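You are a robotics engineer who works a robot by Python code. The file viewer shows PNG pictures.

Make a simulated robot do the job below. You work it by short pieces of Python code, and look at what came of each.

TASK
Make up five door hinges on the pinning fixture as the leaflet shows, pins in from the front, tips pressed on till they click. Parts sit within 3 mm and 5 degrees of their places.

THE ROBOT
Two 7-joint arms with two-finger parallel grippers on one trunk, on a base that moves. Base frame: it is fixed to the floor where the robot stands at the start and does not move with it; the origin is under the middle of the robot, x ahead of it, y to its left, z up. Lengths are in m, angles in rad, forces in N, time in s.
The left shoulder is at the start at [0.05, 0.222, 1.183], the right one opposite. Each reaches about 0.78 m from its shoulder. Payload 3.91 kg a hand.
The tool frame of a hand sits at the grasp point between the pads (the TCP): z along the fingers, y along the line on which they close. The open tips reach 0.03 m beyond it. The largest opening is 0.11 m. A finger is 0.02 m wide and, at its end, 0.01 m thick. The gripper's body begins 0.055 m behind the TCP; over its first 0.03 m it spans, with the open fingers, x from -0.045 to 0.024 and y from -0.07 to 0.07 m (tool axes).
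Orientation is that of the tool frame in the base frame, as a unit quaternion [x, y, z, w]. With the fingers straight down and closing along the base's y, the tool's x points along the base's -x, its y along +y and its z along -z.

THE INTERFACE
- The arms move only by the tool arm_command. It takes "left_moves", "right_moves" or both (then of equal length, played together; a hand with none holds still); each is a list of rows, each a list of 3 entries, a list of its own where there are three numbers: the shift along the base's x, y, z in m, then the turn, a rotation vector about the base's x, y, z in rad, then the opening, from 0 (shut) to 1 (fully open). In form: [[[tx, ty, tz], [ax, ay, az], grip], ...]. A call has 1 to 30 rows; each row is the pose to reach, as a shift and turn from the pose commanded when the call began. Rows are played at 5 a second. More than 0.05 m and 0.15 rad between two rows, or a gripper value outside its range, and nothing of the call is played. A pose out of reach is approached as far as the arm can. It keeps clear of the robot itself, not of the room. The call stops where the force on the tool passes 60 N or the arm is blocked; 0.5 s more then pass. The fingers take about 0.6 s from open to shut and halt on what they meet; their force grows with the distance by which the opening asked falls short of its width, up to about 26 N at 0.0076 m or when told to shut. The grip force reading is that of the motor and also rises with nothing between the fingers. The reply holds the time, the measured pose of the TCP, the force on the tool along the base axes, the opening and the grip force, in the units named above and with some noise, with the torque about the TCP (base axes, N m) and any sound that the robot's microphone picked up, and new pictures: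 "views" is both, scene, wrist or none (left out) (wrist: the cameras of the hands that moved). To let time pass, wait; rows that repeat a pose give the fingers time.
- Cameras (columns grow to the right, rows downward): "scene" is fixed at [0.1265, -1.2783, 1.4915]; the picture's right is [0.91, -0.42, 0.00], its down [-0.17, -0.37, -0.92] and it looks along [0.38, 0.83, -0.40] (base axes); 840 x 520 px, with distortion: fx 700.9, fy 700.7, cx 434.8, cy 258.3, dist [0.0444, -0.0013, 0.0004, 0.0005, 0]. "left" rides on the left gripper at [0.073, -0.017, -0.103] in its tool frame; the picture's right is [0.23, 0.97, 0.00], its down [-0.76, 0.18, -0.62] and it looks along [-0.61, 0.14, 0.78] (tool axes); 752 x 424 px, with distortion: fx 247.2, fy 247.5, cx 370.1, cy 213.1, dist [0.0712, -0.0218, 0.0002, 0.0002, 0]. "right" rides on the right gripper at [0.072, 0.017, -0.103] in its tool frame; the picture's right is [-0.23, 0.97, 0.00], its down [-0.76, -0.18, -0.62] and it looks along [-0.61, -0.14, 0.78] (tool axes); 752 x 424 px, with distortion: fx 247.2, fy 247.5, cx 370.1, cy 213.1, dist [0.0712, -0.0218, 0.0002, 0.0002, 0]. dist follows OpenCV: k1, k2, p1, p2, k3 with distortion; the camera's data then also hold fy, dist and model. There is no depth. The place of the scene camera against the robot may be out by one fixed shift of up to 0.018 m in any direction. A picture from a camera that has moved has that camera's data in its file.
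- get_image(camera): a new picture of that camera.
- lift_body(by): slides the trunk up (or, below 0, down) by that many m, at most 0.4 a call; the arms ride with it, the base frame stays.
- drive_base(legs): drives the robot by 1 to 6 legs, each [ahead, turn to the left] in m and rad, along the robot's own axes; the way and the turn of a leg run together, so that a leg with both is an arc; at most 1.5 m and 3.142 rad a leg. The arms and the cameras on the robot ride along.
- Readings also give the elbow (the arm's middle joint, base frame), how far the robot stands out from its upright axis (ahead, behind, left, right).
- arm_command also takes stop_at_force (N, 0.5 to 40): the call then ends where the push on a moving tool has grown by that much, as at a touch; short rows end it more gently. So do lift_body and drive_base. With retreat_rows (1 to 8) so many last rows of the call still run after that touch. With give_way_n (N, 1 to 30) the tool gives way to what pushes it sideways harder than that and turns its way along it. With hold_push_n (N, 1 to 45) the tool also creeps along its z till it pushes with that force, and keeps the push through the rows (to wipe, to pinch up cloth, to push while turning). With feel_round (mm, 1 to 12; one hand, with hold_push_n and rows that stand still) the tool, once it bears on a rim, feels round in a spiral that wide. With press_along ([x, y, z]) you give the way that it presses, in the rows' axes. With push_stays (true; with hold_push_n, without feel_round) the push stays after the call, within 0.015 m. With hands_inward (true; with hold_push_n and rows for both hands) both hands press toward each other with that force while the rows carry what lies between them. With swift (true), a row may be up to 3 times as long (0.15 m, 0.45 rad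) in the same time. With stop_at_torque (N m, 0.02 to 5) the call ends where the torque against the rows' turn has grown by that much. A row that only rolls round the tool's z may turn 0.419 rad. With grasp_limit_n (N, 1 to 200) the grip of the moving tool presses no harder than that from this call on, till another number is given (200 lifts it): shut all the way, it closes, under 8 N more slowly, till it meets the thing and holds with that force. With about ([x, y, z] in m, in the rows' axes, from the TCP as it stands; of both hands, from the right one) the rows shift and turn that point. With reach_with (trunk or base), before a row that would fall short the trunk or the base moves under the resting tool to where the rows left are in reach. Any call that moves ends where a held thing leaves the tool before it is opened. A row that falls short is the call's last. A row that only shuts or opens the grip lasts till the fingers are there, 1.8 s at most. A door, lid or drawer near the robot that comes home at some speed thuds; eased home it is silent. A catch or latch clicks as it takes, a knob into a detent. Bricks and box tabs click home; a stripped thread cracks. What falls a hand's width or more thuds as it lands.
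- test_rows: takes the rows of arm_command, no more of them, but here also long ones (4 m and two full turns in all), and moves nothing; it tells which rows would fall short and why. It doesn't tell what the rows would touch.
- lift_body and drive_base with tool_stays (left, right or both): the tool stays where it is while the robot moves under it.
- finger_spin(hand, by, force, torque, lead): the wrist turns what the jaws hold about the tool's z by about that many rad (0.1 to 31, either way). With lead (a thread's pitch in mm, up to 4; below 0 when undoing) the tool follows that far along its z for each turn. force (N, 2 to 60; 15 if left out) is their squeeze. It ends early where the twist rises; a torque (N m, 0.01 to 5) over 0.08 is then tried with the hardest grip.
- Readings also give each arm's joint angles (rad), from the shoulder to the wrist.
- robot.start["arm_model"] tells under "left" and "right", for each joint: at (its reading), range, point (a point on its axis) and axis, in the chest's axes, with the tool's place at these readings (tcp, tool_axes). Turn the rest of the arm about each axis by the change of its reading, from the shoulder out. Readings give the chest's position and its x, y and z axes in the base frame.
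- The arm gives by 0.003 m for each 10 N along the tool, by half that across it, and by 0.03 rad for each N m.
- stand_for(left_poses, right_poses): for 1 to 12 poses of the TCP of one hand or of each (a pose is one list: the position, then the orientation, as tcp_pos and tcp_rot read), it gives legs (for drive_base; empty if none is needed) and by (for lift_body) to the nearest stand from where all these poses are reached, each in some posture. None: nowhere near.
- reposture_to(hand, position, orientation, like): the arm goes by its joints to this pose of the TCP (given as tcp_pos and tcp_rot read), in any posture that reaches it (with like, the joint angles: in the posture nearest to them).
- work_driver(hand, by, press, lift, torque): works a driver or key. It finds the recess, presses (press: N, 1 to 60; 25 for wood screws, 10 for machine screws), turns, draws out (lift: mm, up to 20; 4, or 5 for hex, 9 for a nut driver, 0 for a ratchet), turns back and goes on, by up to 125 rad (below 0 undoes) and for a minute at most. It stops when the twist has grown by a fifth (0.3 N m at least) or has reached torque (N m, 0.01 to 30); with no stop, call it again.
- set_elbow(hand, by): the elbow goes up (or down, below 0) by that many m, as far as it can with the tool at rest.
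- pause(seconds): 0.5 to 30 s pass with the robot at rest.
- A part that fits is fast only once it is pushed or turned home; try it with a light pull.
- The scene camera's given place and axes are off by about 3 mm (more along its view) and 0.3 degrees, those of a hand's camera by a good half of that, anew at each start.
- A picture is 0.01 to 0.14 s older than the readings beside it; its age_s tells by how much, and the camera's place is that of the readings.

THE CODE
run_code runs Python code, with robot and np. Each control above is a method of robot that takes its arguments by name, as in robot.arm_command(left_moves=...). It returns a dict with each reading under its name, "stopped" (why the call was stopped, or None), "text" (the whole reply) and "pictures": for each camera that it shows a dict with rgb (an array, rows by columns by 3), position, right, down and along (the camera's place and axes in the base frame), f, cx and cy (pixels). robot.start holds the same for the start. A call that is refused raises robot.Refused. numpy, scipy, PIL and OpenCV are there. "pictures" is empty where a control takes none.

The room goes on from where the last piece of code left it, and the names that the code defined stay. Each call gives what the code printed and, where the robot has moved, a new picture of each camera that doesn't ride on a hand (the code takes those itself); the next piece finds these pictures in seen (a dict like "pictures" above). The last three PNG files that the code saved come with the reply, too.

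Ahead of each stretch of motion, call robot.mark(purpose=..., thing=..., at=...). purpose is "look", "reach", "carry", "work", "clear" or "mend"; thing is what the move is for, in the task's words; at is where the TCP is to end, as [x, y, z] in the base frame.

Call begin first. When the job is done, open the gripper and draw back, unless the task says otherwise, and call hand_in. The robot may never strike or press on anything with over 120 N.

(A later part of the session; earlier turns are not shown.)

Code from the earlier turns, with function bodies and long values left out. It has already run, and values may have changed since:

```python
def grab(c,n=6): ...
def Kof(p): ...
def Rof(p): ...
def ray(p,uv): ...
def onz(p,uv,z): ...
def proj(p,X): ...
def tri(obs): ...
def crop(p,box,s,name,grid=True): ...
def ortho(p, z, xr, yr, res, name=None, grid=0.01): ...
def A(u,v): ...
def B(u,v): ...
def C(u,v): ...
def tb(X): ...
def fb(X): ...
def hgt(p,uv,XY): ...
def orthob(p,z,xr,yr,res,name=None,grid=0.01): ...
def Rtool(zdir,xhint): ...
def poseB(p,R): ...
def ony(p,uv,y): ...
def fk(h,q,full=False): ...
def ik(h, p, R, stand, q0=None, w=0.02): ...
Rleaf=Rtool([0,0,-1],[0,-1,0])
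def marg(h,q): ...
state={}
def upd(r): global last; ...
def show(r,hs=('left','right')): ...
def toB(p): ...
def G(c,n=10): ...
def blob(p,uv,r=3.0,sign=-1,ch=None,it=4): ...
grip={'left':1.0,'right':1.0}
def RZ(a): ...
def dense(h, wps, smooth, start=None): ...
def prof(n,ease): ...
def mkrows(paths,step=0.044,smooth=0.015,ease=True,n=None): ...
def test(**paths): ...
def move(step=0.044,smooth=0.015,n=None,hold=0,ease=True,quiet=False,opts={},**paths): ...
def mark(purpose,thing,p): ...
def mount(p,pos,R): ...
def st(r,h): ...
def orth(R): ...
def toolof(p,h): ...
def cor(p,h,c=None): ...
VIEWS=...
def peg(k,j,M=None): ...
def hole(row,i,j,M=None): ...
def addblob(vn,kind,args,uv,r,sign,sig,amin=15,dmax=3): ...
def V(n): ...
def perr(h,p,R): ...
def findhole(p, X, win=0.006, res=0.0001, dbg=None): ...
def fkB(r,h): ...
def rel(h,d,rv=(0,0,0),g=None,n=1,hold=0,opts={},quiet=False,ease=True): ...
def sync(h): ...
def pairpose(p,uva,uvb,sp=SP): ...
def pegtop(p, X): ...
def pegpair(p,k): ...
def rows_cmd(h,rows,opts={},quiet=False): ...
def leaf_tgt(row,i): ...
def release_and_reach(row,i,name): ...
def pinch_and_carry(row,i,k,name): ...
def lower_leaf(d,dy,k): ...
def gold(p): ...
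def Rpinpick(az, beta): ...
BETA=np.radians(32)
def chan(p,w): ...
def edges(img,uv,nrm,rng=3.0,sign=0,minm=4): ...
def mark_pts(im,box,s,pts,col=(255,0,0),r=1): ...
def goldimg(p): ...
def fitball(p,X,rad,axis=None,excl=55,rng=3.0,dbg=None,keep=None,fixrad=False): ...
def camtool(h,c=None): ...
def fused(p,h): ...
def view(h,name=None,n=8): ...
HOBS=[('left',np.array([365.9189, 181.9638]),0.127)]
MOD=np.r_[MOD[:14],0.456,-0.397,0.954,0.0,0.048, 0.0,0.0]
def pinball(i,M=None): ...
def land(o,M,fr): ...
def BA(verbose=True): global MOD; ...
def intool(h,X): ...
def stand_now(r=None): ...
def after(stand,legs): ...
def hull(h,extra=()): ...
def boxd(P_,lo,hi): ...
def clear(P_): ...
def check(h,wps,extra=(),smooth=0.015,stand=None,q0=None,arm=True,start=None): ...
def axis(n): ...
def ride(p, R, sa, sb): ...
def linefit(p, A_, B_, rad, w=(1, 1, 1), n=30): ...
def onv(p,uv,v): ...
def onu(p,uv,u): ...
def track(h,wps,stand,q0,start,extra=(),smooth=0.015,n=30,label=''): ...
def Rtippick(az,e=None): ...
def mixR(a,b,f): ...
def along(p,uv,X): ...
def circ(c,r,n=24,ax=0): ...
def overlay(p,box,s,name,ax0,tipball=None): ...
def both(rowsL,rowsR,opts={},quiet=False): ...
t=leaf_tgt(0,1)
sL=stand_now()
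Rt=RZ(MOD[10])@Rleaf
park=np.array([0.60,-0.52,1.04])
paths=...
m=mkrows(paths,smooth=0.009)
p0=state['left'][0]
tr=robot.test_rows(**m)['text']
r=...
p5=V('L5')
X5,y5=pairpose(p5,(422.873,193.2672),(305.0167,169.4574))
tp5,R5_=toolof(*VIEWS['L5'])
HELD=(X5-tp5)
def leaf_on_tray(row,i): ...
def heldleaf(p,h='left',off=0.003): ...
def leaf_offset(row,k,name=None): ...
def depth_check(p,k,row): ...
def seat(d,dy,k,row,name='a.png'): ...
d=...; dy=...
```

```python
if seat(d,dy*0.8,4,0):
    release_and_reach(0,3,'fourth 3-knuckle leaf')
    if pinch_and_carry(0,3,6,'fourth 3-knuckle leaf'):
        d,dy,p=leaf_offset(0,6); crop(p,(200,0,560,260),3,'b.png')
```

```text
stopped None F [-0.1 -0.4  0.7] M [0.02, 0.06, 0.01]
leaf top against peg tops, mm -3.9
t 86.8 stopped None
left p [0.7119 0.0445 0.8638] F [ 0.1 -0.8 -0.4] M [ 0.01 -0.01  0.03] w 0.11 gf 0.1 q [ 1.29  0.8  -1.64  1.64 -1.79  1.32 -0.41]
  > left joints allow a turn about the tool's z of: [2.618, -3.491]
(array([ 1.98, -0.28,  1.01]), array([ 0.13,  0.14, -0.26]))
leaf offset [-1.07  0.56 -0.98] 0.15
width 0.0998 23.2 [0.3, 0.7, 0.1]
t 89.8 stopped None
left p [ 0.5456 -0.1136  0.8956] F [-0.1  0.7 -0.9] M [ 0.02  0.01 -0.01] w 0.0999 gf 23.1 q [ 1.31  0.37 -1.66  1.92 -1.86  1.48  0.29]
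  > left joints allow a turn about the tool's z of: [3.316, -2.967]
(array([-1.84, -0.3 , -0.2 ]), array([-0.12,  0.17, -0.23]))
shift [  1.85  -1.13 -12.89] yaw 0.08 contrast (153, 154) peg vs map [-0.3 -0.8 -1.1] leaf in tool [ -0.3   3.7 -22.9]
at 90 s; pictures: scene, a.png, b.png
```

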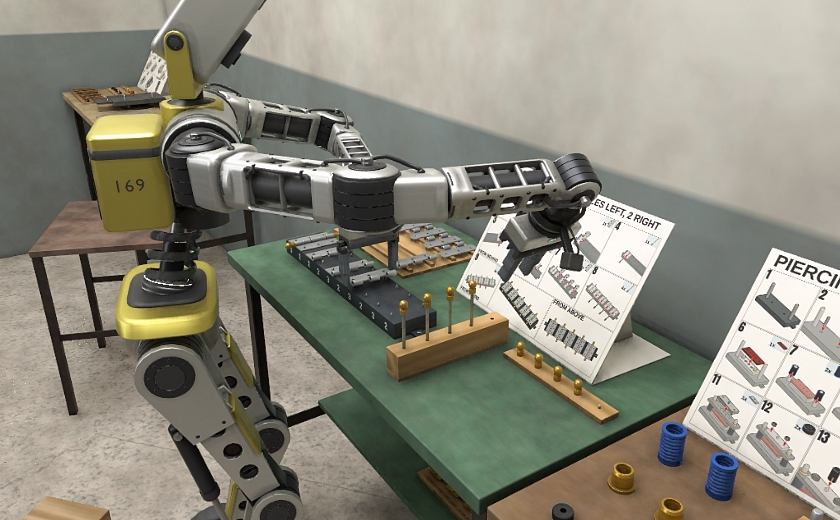

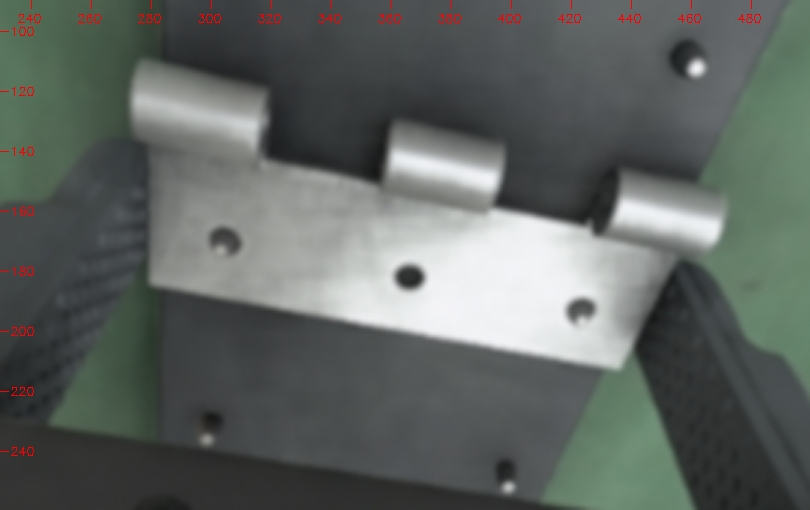

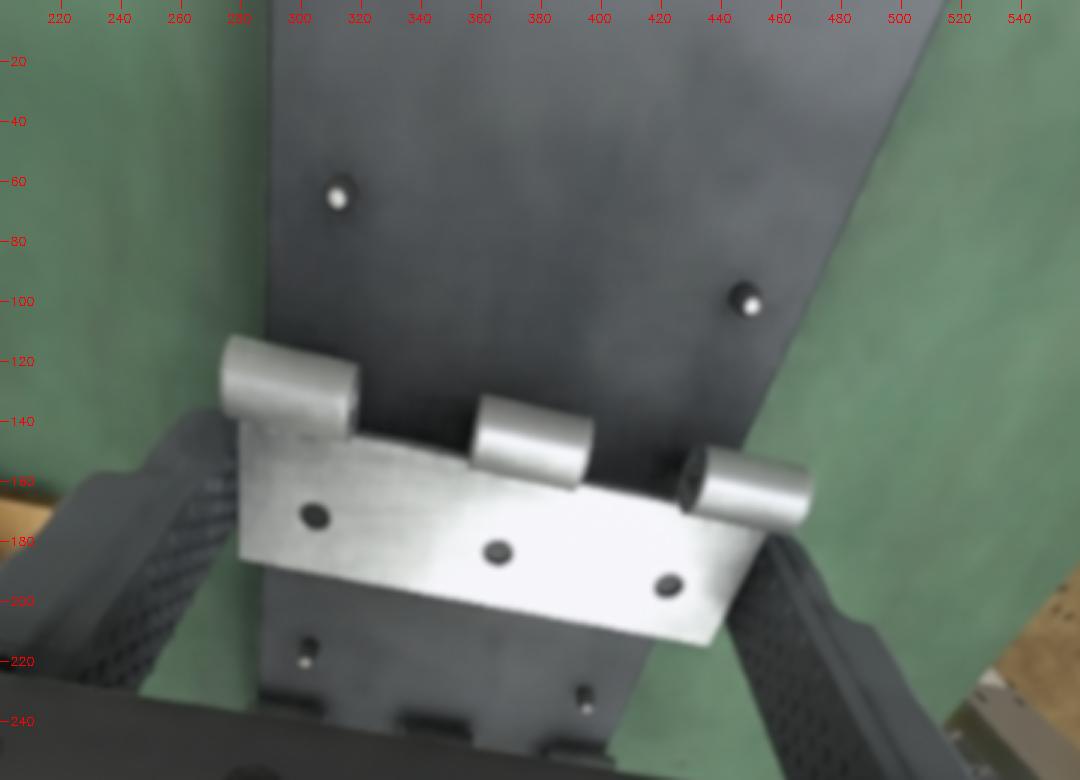

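```python
if seat(d,dy*0.8,6,0):
    release_and_reach(0,4,'fifth 3-knuckle leaf')
    if pinch_and_carry(0,4,8,'fifth 3-knuckle leaf'):
        d,dy,p=leaf_offset(0,8); crop(p,(200,0,560,260),3,'b.png')
```

```text
stopped stopped in row 5 (left hand):  F [-1.1 -2.5 -1.5] M [-0.06, 0.04, -0.1]
leaf top against peg tops, mm -0.4
at 91 s; pictures: scene, a.png
```

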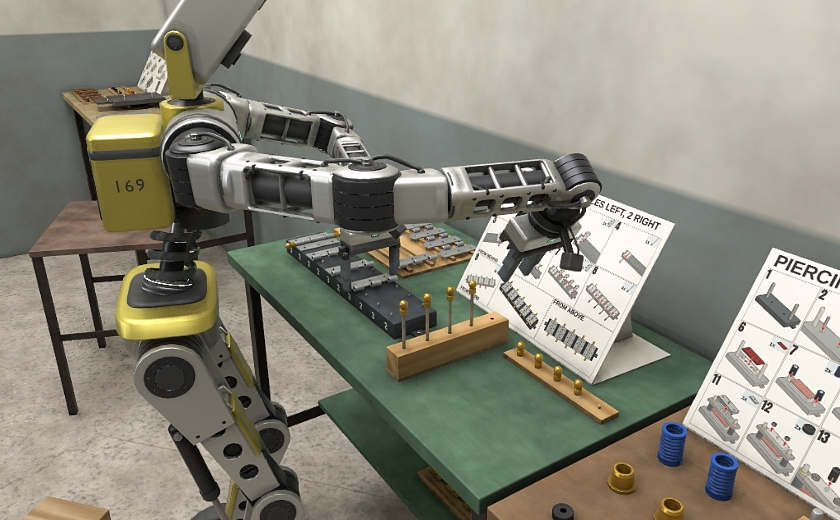

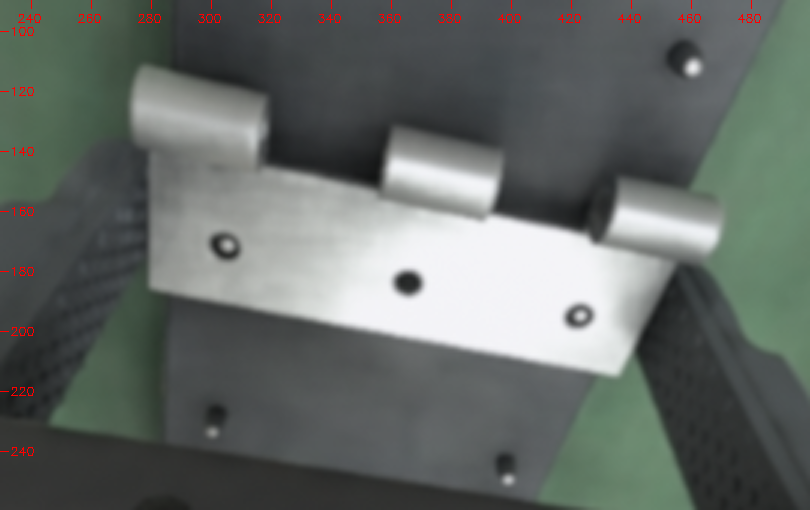

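```python
p=view('left'); Xl,yl,uvs=heldleaf(p); Xp,yp,info=pegpair(p,7); print((Xp+RZ(yp)@np.array([0,0.05,0])-Xl)*1000,np.degrees(yp-yl))
r=rows_cmd('left',[([-0.0003,-0.0008,-z],[0,0,0],None) for z in (0.0008,0.0022,0.0036)],dict(stop_at_force=6)); sync('left')
p=view('left'); depth_check(p,6,0); crop(p,(230,90,500,260),3,'a.png');
```

```text
[-0.4548 -0.3129 -0.2737] -0.30491826674512906
t 92.4 stopped None
left p [ 0.5489 -0.1144  0.8799] F [-1.2 -1.8  0.6] M [-0.01 -0.04 -0.11] w 0.0999 gf 22.6 q [ 1.28  0.36 -1.68  1.89 -1.89  1.46  0.28]
  > left joints allow a turn about the tool's z of: [3.316, -2.967]
leaf top against peg tops, mm -4.2
at 92 s; pictures: scene, a.png
```

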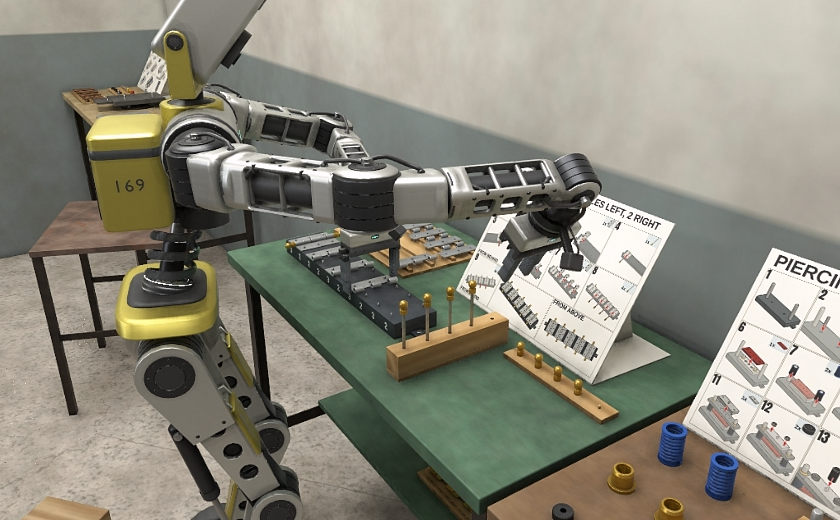

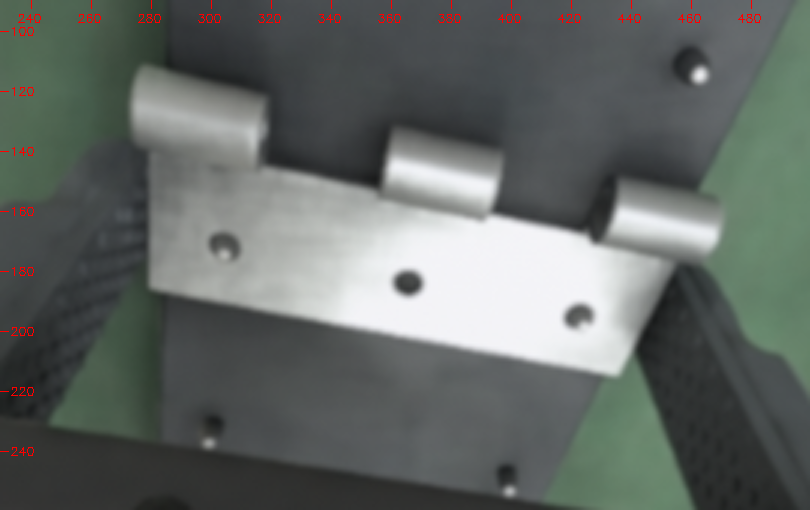

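```python
release_and_reach(0,4,'fifth 3-knuckle leaf')
if pinch_and_carry(0,4,8,'fifth 3-knuckle leaf'):
    d,dy,p=leaf_offset(0,8); crop(p,(200,0,560,260),3,'b.png')
```

```text
t 95.3 stopped None
left p [ 0.7083 -0.0247  0.864 ] F [0.4 1.  0.3] M [0.01 0.02 0.01] w 0.1099 gf 0.1 q [ 1.29  0.61 -1.61  1.53 -1.79  1.36 -0.33]
  > left joints allow a turn about the tool's z of: [2.618, -3.316]
(array([-0.62, -1.02,  1.91]), array([-0.29,  0.22, -0.07]))
leaf offset [ 0.51  0.64 -2.7 ] 0.0
width 0.1 22.9 [0.2, -0.2, 0.4]
t 98.5 stopped None
left p [ 0.5494 -0.2127  0.894 ] F [-0.1 -0.1 -1.9] M [ 0.02 -0.01 -0.01] w 0.1001 gf 23.0 q [ 1.31  0.04 -1.64  1.52 -1.83  1.48  0.23]
  > left joints allow a turn about the tool's z of: [3.142, -3.142]
(array([ 1.82,  0.2 , -2.01]), array([-0.17,  0.23,  0.05]))
shift [-1.98 -0.35 -9.43] yaw 0.06 contrast (153, 140) peg vs map [-0.5  0.4  0.4] leaf in tool [ -0.3   3.5 -23. ]
at 98 s; pictures: scene, b.png
```

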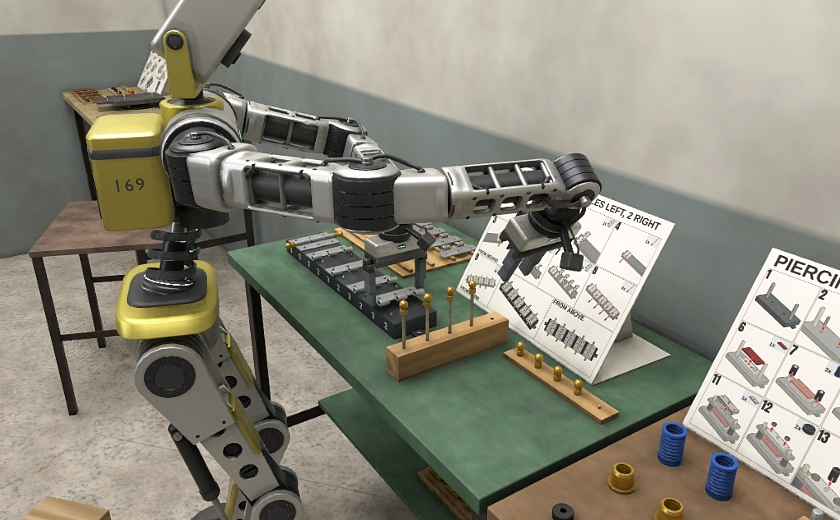

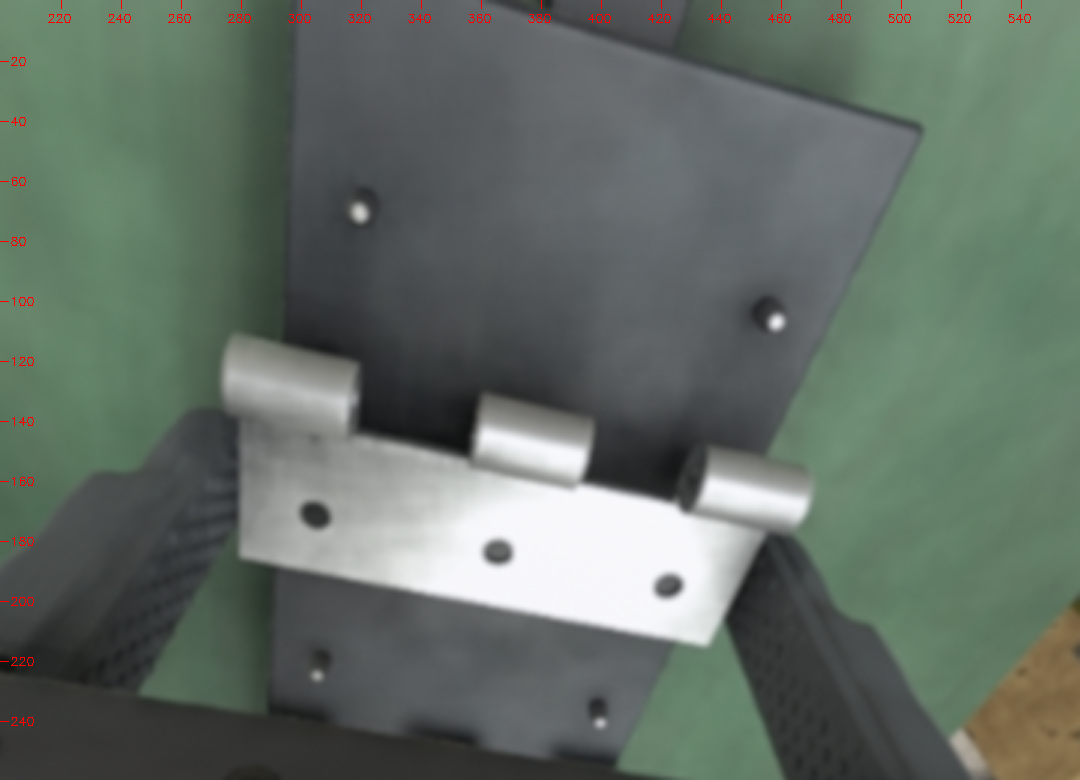

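```python
Lk8=p; Xp9=pegpair(p,9)
if seat(d,dy*0.8,8,0):
    release_and_reach(1,1,'second 2-knuckle leaf')
    if pinch_and_carry(1,1,3,'second 2-knuckle leaf'):
        d,dy,p=leaf_offset(1,3); crop(p,(200,0,560,260),3,'b.png')
```

```text
stopped None F [ 1.5 -1.5 -1. ] M [-0.04, -0.08, -0.04]
leaf top against peg tops, mm -2.1
t 103.9 stopped None
left p [0.831  0.1671 0.8609] F [ 0.5 -0.1  0.4] M [ 0.02  0.02 -0.03] w 0.11 gf 0.1 q [ 1.27  0.81 -1.53  1.05 -1.67  1.31 -1.03]
  > left joints allow a turn about the tool's z of: [1.92, -4.014]
(array([ 0.25, -0.7 , -1.36]), array([ 0.29, -0.18, -0.19]))
leaf offset [-0.5   1.07  1.32] 0.16
width 0.0998 22.6 [-0.9, 0.1, 0.3]
t 107.4 stopped None
left p [0.5483 0.0445 0.8987] F [ 0.6  0.5 -0.7] M [-0.04  0.02 -0.01] w 0.0998 gf 23.1 q [ 1.26  0.95 -1.66  2.31 -1.93  1.44  0.12]
  > left joints allow a turn about the tool's z of: [3.142, -2.967]
(array([0.32, 1.24, 3.24]), array([-0.17,  0.17, -0.11]))
code24:16: RuntimeWarning: invalid value encountered in scalar divide
  return np.array([x1+((m*xx).sum()/m.sum()-59.5)/8,y1+((m*yy).sum()/m.sum()-59.5)/8]),z.max()-np.median(ring)
shift [nan nan nan] yaw nan contrast (1, 13) peg vs map [nan nan nan] leaf in tool [ -0.3  -2.8 -23.6]
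at 107 s; pictures: scene, a.png, b.png
```

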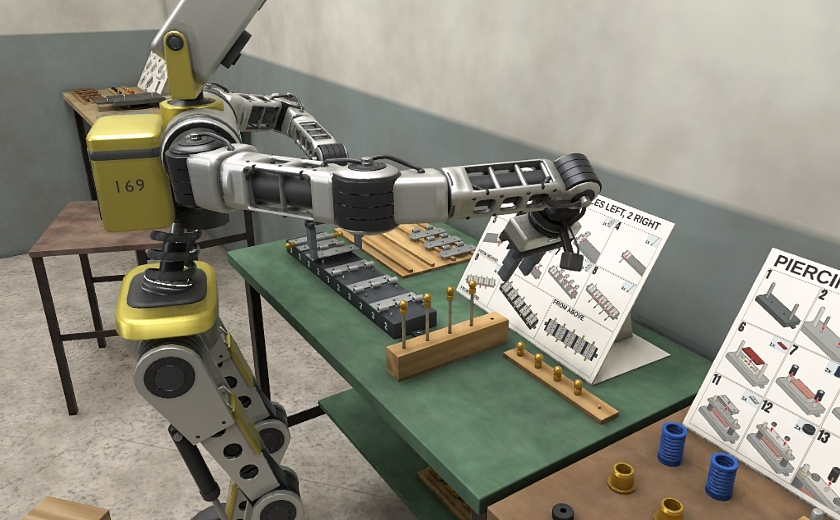

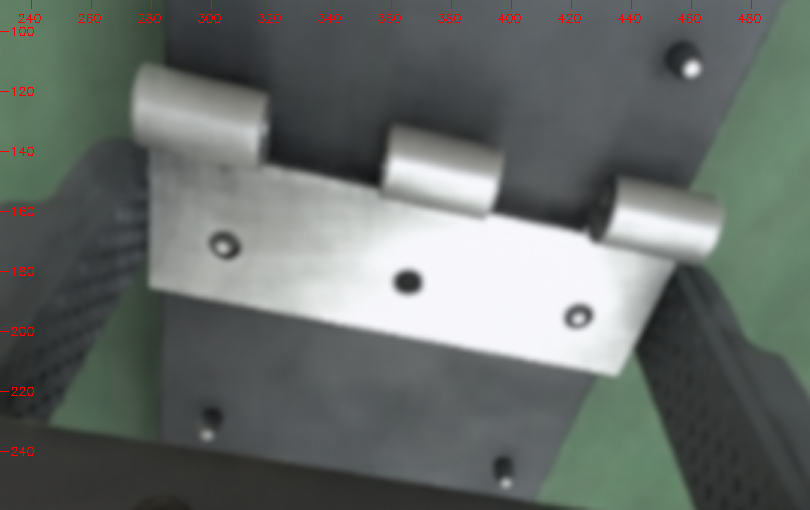

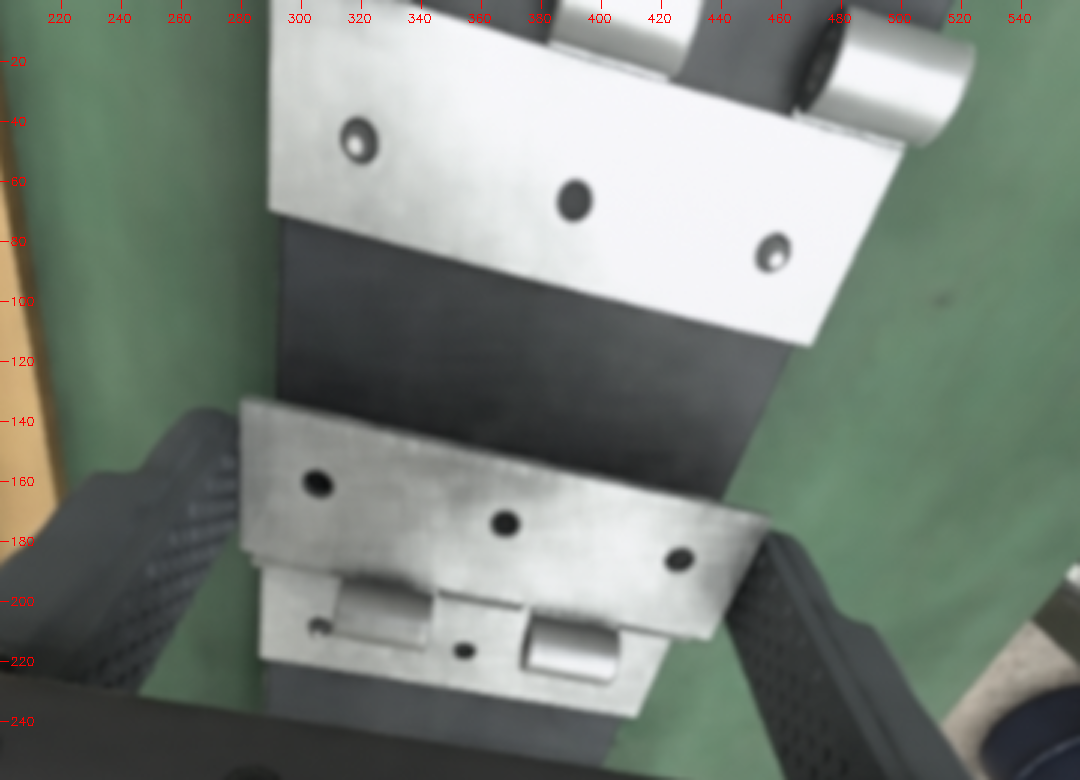

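```python
ZL=MOD[2]-0.0040
def plate(p,k):
    c=peg(k,0); c[2]=ZL
    uvs=[proj(p,findhole(p,c+[j*0.036,0,0])[0])[0] for j in (-1,0,1)]
    X,ya=pairpose(p,uvs[0],uvs[2]); Xm=onz(p,uvs[1],X[2])[0]
    return Xm,ya,X
def leaf2_offset(k):
    p=view('left'); Xl,yl,uvs=heldleaf(p,off=-0.003); Xl=onz(p,uvs[1],Xl[2])[0]
    Xn,yn,Xn2=plate(p,k+1)
    c=Xn+RZ(yn)@np.array([0,0.1,0]); Xo,rad=findhole(p,c,win=0.0045)
    a=Xn+RZ(yn)@np.array([0,0.05,0]); b=Xo-RZ(yn)@np.array([0,0.05,0])
    Xt=np.array([0.25*a[0]+0.75*b[0],0.6*a[1]+0.4*b[1],Xn[2]])
    print('by neighbour',((a-Xl)*1000).round(2),'by mate',((b-Xl)*1000).round(2),'r',round(rad*1000,2),'yaw',round(np.degrees(yn-yl),2),'plate vs map',((Xn-peg(k+1,0))*1000).round(1))
    return Xt-Xl,yn-yl,p
d,dy,p=leaf2_offset(3); print(d*1000)
```

```text
by neighbour [ -0.15  -2.34 -18.46] by mate [ -0.14  -1.82 -18.46] r 2.62 yaw 0.58 plate vs map [ 0.1 -0.8 -3.8]
[ -0.1415  -2.13   -18.4623]
at 107 s; pictures: none, as the robot has not moved
```

```python
def seat2(d,dy,k,offs,name='a.png'):
    if not(np.abs(d[:2]).max()<0.005 and abs(dy)<0.02 and -0.024<d[2]<-0.012): print('ODD OFFSET'); return False
    if abs(d[0])>0.0004 or abs(d[1])>0.001:
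        dz=min(d[2]+0.0140,0)
        rows_cmd('left',[([d[0],d[1],dz],[0,0,dy*0.8],None)]*2,quiet=True); sync('left')
        d,dy,p=offs(k)
        if np.abs(d[:2]).max()>0.002: print('STILL OFF'); return False
        dy=0
    H=-d[2]+0.0003; zs=[z for z in (0.002,0.005,0.008,0.011,0.014,0.017) if z<H-0.0012]+[H]
    r=rows_cmd('left',[([d[0],d[1],-z],[0,0,dy*0.8],None) for z in zs],dict(stop_at_force=6),quiet=True); sync('left')
    print('stopped',r['stopped'] and r['stopped'][:30],'F',tb(np.array(r['left_wrist_force'])).round(1),'M',r['left_moment'])
    p=view('left'); crop(p,(230,90,500,260),3,name)
    if k<9: dz=state['left'][0][2]+HELD[2]-plate(p,k+1)[0][2]
    else: dz=state['left'][0][2]+HELD[2]-ZL
    print('leaf above its seat, mm',round(dz*1000,1)); return dz<0.002
ok=seat2(d,dy,3,leaf2_offset); print(ok)
```

```text
by neighbour [ -0.48  -0.23 -13.71] by mate [ -0.47   0.36 -13.71] r 2.61 yaw 0.07 plate vs map [ 0.2 -0.7 -4. ]
stopped None F [ 0.6 -0.8  2.1] M [0.09, -0.17, -0.03]
leaf above its seat, mm 0.3
True
at 109 s; pictures: scene, a.png
```

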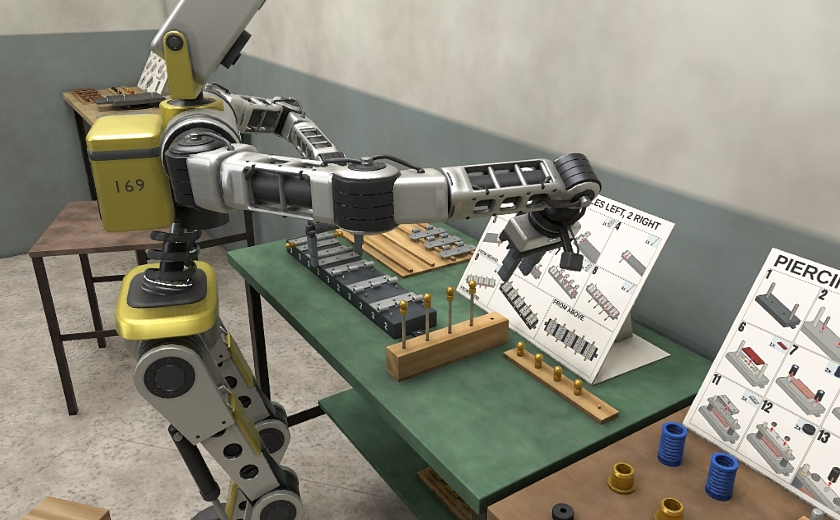

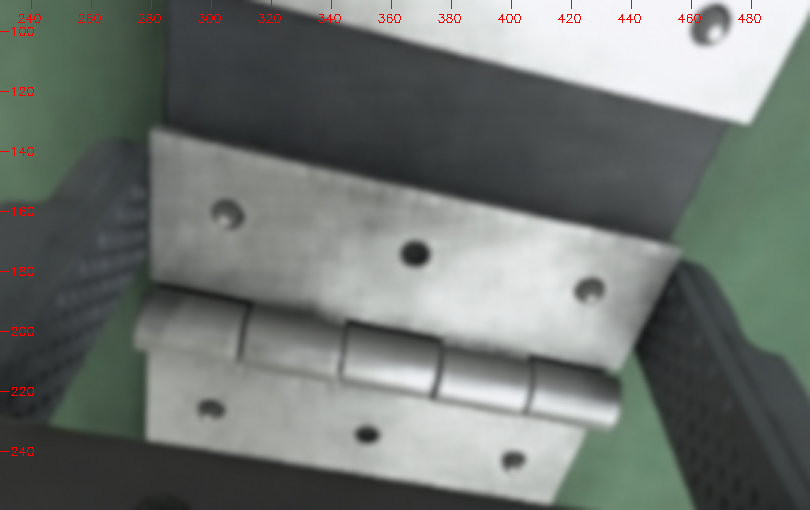

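```python
release_and_reach(1,2,'third 2-knuckle leaf')
if pinch_and_carry(1,2,5,'third 2-knuckle leaf'):
    d,dy,p=leaf2_offset(5); crop(p,(200,0,560,260),3,'b.png')
    ok=seat2(d,dy,5,leaf2_offset); print(ok)
```

```text
t 113.2 stopped None
left p [0.8289 0.1019 0.8605] F [-0.4  0.2 -0.3] M [-0.01  0.02  0.  ] w 0.1102 gf 0.1 q [ 1.29  0.67 -1.55  1.02 -1.68  1.33 -0.92]
  > left joints allow a turn about the tool's z of: [2.094, -3.84]
(array([-0.9 ,  1.9 , -2.03]), array([-0.03,  0.22, -0.21]))
leaf offset [ 0.2  -2.02  1.67] 0.17
width 0.0997 22.4 [-0.2, 0.8, -0.4]
t 116.9 stopped None
left p [ 0.546  -0.0599  0.8946] F [-0.5  0.1 -0.8] M [0.01 0.01 0.03] w 0.0997 gf 22.7 q [ 1.28  0.55 -1.64  2.08 -1.9   1.5   0.28]
  > left joints allow a turn about the tool's z of: [3.316, -2.967]
(array([-1.91, -3.29, -1.05]), array([-0.06,  0.12,  0.24]))
by neighbour [  2.62   2.83 -15.54] by mate [  2.48   2.58 -15.54] r 2.61 yaw -0.16 plate vs map [ 0.8 -0.5 -4.6]
by neighbour [ -0.56  -0.24 -14.98] by mate [ -0.86  -0.39 -14.98] r 2.63 yaw 0.14 plate vs map [ 0.9 -0.1 -4.4]
stopped None F [-0.  -3.1  0. ] M [-0.09, 0.0, 0.0]
leaf above its seat, mm -0.2
True
at 119 s; pictures: scene, b.png, a.png
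```

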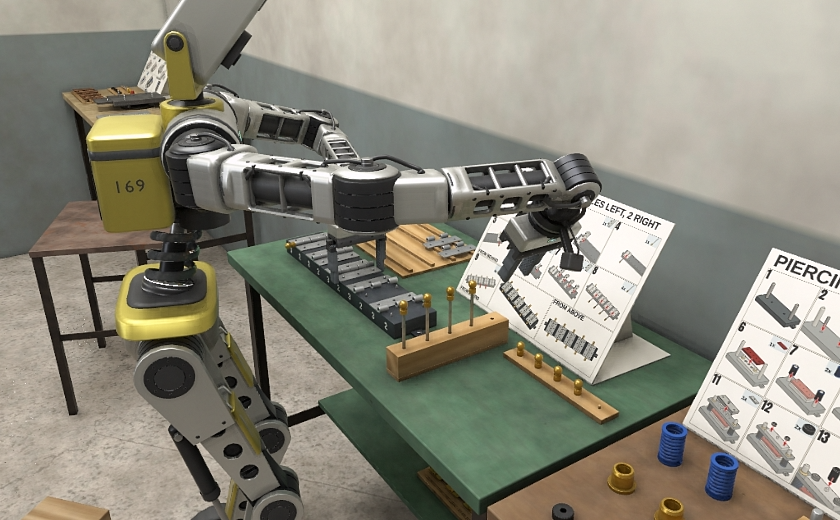

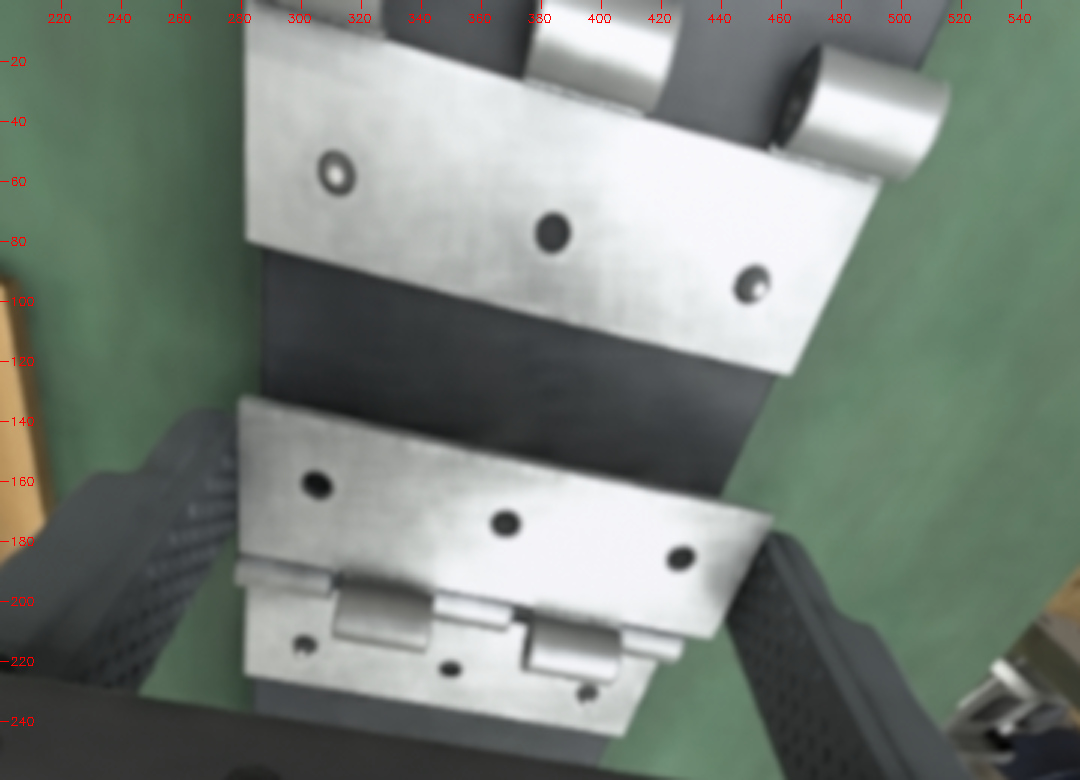

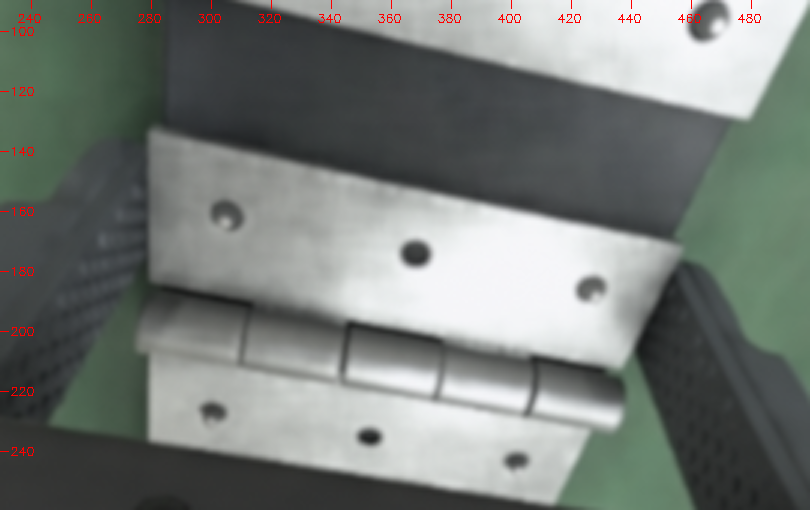

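```python
release_and_reach(1,3,'fourth 2-knuckle leaf')
if pinch_and_carry(1,3,7,'fourth 2-knuckle leaf'):
    d,dy,p=leaf2_offset(7); crop(p,(200,0,560,260),3,'b.png')
    ok=seat2(d,dy,7,leaf2_offset); print(ok)
```

```text
t 122.4 stopped None
left p [0.8294 0.0313 0.8636] F [-0.1 -0.1 -0.1] M [-0.02 -0.02  0.  ] w 0.1097 gf 0.2 q [ 1.31  0.5  -1.56  0.93 -1.69  1.35 -0.83]
  > left joints allow a turn about the tool's z of: [2.094, -3.84]
(array([ 0.07, -0.56,  1.32]), array([0.22, 0.08, 0.21]))
leaf offset [-0.7   0.22 -1.15] -0.25
width 0.0999 22.2 [0.5, 0.3, 0.8]
t 125.7 stopped None
left p [ 0.5456 -0.1579  0.895 ] F [0.1 0.1 0. ] M [-0.02  0.04 -0.02] w 0.0999 gf 22.6 q [ 1.31  0.22 -1.64  1.76 -1.84  1.49  0.28]
  > left joints allow a turn about the tool's z of: [3.316, -2.967]
(array([-1.44, -1.15, -0.75]), array([-0.07,  0.05, -0.2 ]))
by neighbour [  0.42   1.27 -15.06] by mate [  1.23   1.53 -15.06] r 2.67 yaw 0.23 plate vs map [-1.1  0.1 -4.5]
by neighbour [ -0.91  -0.44 -13.83] by mate [ -0.12  -0.12 -13.83] r 2.65 yaw -0.36 plate vs map [-0.5 -0.  -4.7]
stopped None F [ 1.3 -4.2  0.9] M [-0.06, -0.1, -0.11]
leaf above its seat, mm 0.5
True
at 128 s; pictures: scene, b.png, a.png
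```

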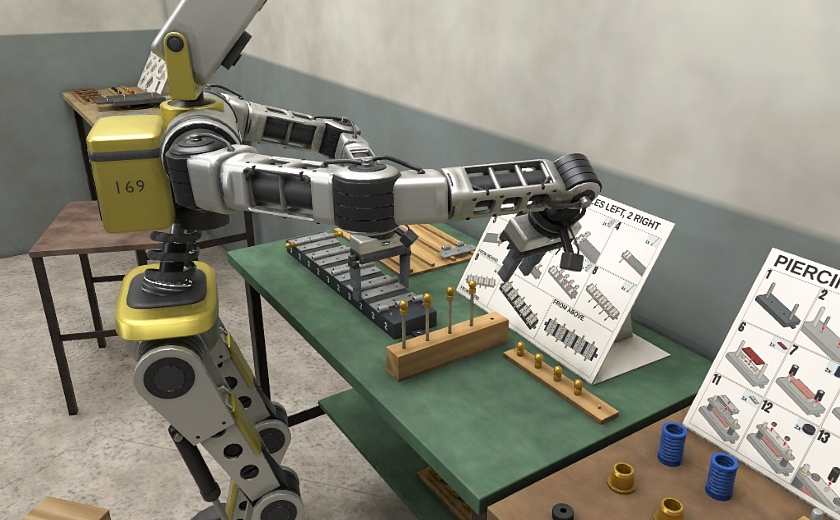

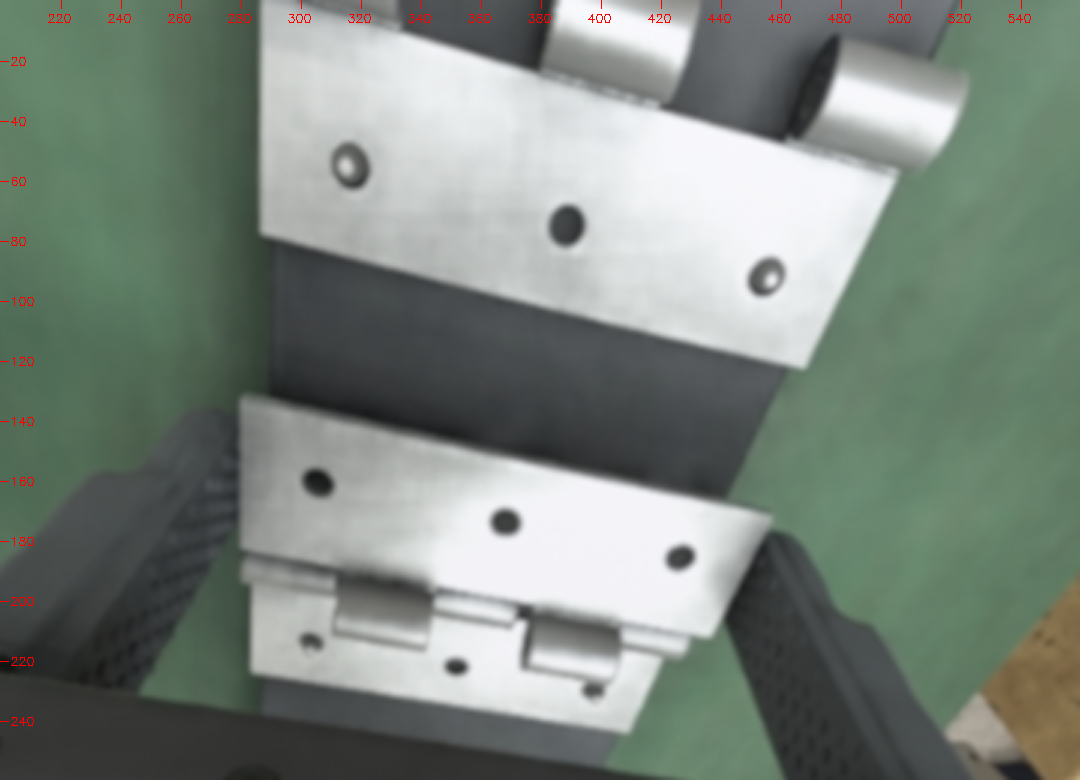

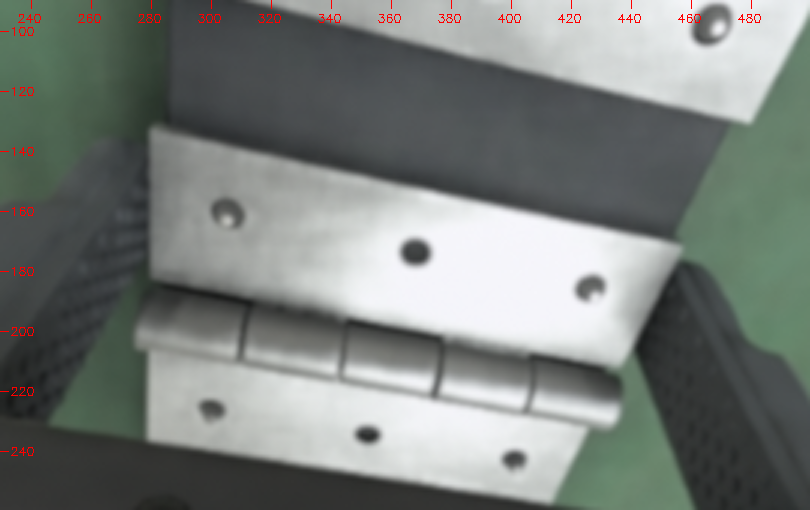

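```python
def fixedge(p,ztop):
    # right end edge of the fixture's top (v) and its two long edges (u), on the plane ztop
    img=chan(p,(-0.5,1,-0.5))
    us=np.r_[np.linspace(0.505,0.53,8),np.linspace(0.567,0.59,8)]; Pn=np.c_[us,np.full(len(us),-0.2885),np.full(len(us),ztop)]
    uv=proj(p,Pn); n=proj(p,Pn+[0,-0.001,0])-uv; n/=np.linalg.norm(n,axis=1)[:,None]
    # stay on the top's own edge: look for the step in brightness as well as in colour
    E,ok=edges(img,uv,n,9,sign=1,minm=1); Xe=onz(p,E[ok],ztop); k=np.polyfit(Xe[:,0]-0.5475,Xe[:,1],1)
    out=[]
    for u,sg in ((0.499,-1),(0.596,1)):
        Pn=np.c_[np.full(6,u),np.linspace(-0.2865,-0.281,6),np.full(6,ztop)]; uv=proj(p,Pn); n=proj(p,Pn+[sg*0.001,0,0])-uv; n/=np.linalg.norm(n,axis=1)[:,None]
        E,ok=edges(img,uv,n,7,sign=1,minm=1); out.append(np.median(onz(p,E[ok],ztop)[:,0]))
    return k[1],-k[0],out
ve,ye,us_=fixedge(Lk8,Xp9[0][2]-0.007); DVE=Xp9[0][1]-ve; WF=us_[1]-us_[0]; DUE=Xp9[0][0]-np.mean(us_); DYE=Xp9[1]-ye
print(ve,np.degrees(ye),us_,DVE,WF,DUE)
def leaf9_offset(k):
    p=view('left'); Xl,yl,uvs=heldleaf(p,off=-0.003); Xl=onz(p,uvs[1],Xl[2])[0]
    zt=ZL-0.003
    for it in range(2):
        ve,ye,uu=fixedge(p,zt); zt=p['position'][2]-(p['position'][2]-zt)*WF/(uu[1]-uu[0])
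    zt=0.5*(zt+ZL-0.003); ve,ye,uu=fixedge(p,zt)
    a=np.array([np.mean(uu)+DUE,ve+DVE,zt+0.003]); Xo,rad=findhole(p,a+[0,0.05,0],win=0.0045); b=Xo-[0,0.05,0]
    print('by the end',((a-Xl)*1000).round(2),'by mate',((b-Xl)*1000).round(2),'r',round(rad*1000,2),'yaw',round(np.degrees(ye+DYE-yl),2),'vs map',((a-peg(9,0))*1000).round(1))
    return np.array([0.25*a[0]+0.75*b[0],0.6*a[1]+0.4*b[1]-0.0004,a[2]])-Xl,ye+DYE-yl,p
release_and_reach(1,4,'fifth 2-knuckle leaf')
if pinch_and_carry(1,4,9,'fifth 2-knuckle leaf'):
    p=view('left'); crop(p,(200,0,560,260),3,'b.png'); d,dy,p=leaf9_offset(9)
```

```text
-0.28945703138697615 0.28226592488271424 [np.float64(0.4985311197886046), np.float64(0.5959701669168269)] 0.030048651438950136 0.09743904712822232 -0.0003113880356091503
t 130.9 stopped None
left p [ 0.8286 -0.0373  0.8618] F [-0.7 -0.3  0.3] M [ 0.    0.02 -0.02] w 0.1102 gf 0.1 q [ 1.32  0.29 -1.55  0.75 -1.7   1.35 -0.8 ]
  > left joints allow a turn about the tool's z of: [2.094, -3.84]
(array([-0.66, -0.63, -0.67]), array([ 0.08, -0.23,  0.44]))
leaf offset [0.65 0.03 0.27] -0.57
width 0.0995 22.4 [0.5, -0.6, -0.3]
t 134.5 stopped None
left p [ 0.5476 -0.2566  0.8948] F [-0.4 -0.  -0.7] M [0.01 0.01 0.01] w 0.0995 gf 22.6 q [ 1.32 -0.12 -1.63  1.32 -1.8   1.48  0.18]
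  > left joints allow a turn about the tool's z of: [3.142, -3.142]
(array([-0.48,  0.32, -0.88]), array([0.06, 0.2 , 0.01]))
by the end [  0.41  -1.22 -15.31] by mate [  0.48  -0.36 -15.31] r 2.62 yaw -1.11 vs map [-0.3 -0.7 -4.3]
at 135 s; pictures: scene, b.png
```

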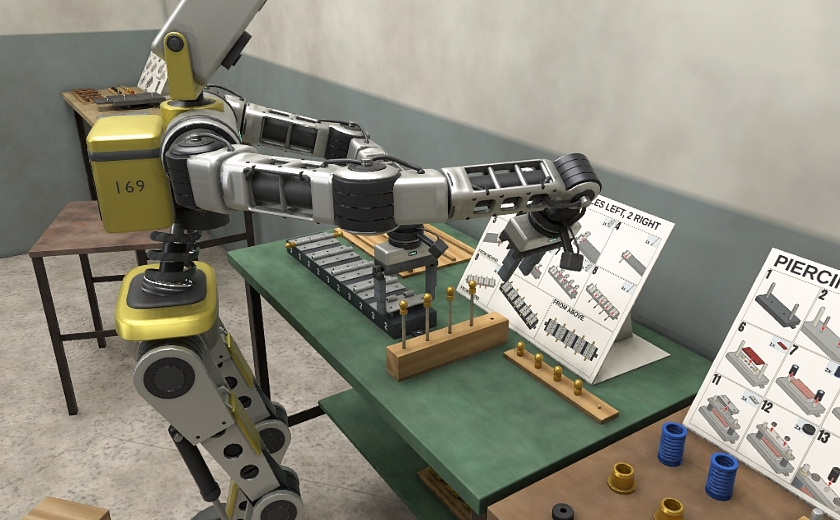

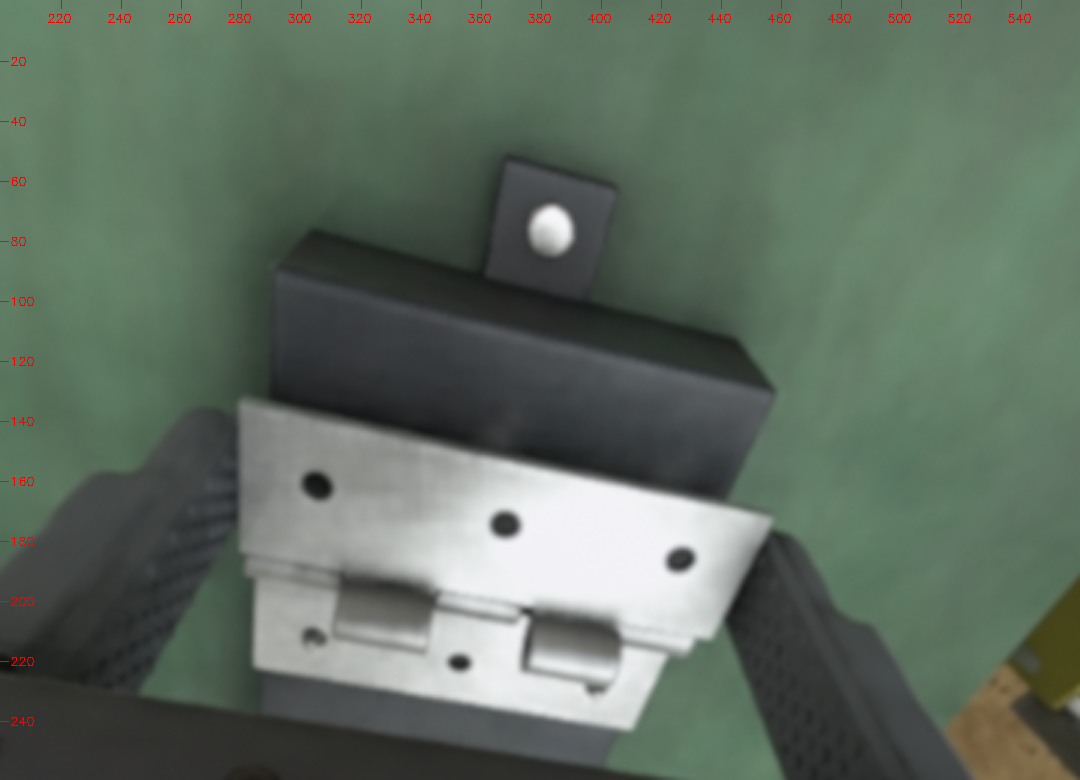

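```python
def leaf9b(k):
    d,_,p=leaf9_offset(k); yl=heldleaf(p,off=-0.003)[1]; print('yaw by map',round(np.degrees(MOD[3]-yl),2)); return d,MOD[3]-yl,p
d,dy,p=leaf9b(9); d[1]+=0.0002; print(d*1000)
ok=seat2(d,dy,9,leaf9b); print(ok)
```

```text
by the end [  0.41  -1.1  -15.41] by mate [  0.47  -0.28 -15.41] r 2.62 yaw -0.91 vs map [-0.2 -0.6 -4.4]
yaw by map -0.07
[  0.4516  -0.9693 -15.4089]
by the end [  0.23   0.37 -15.29] by mate [  0.2    1.47 -15.29] r 2.66 yaw -1.12 vs map [-0.4 -0.4 -4.1]
yaw by map -0.14
stopped None F [-1.   0.8  2.7] M [0.07, -0.11, -0.03]
leaf above its seat, mm -0.2
True
at 136 s; pictures: scene, a.png
```

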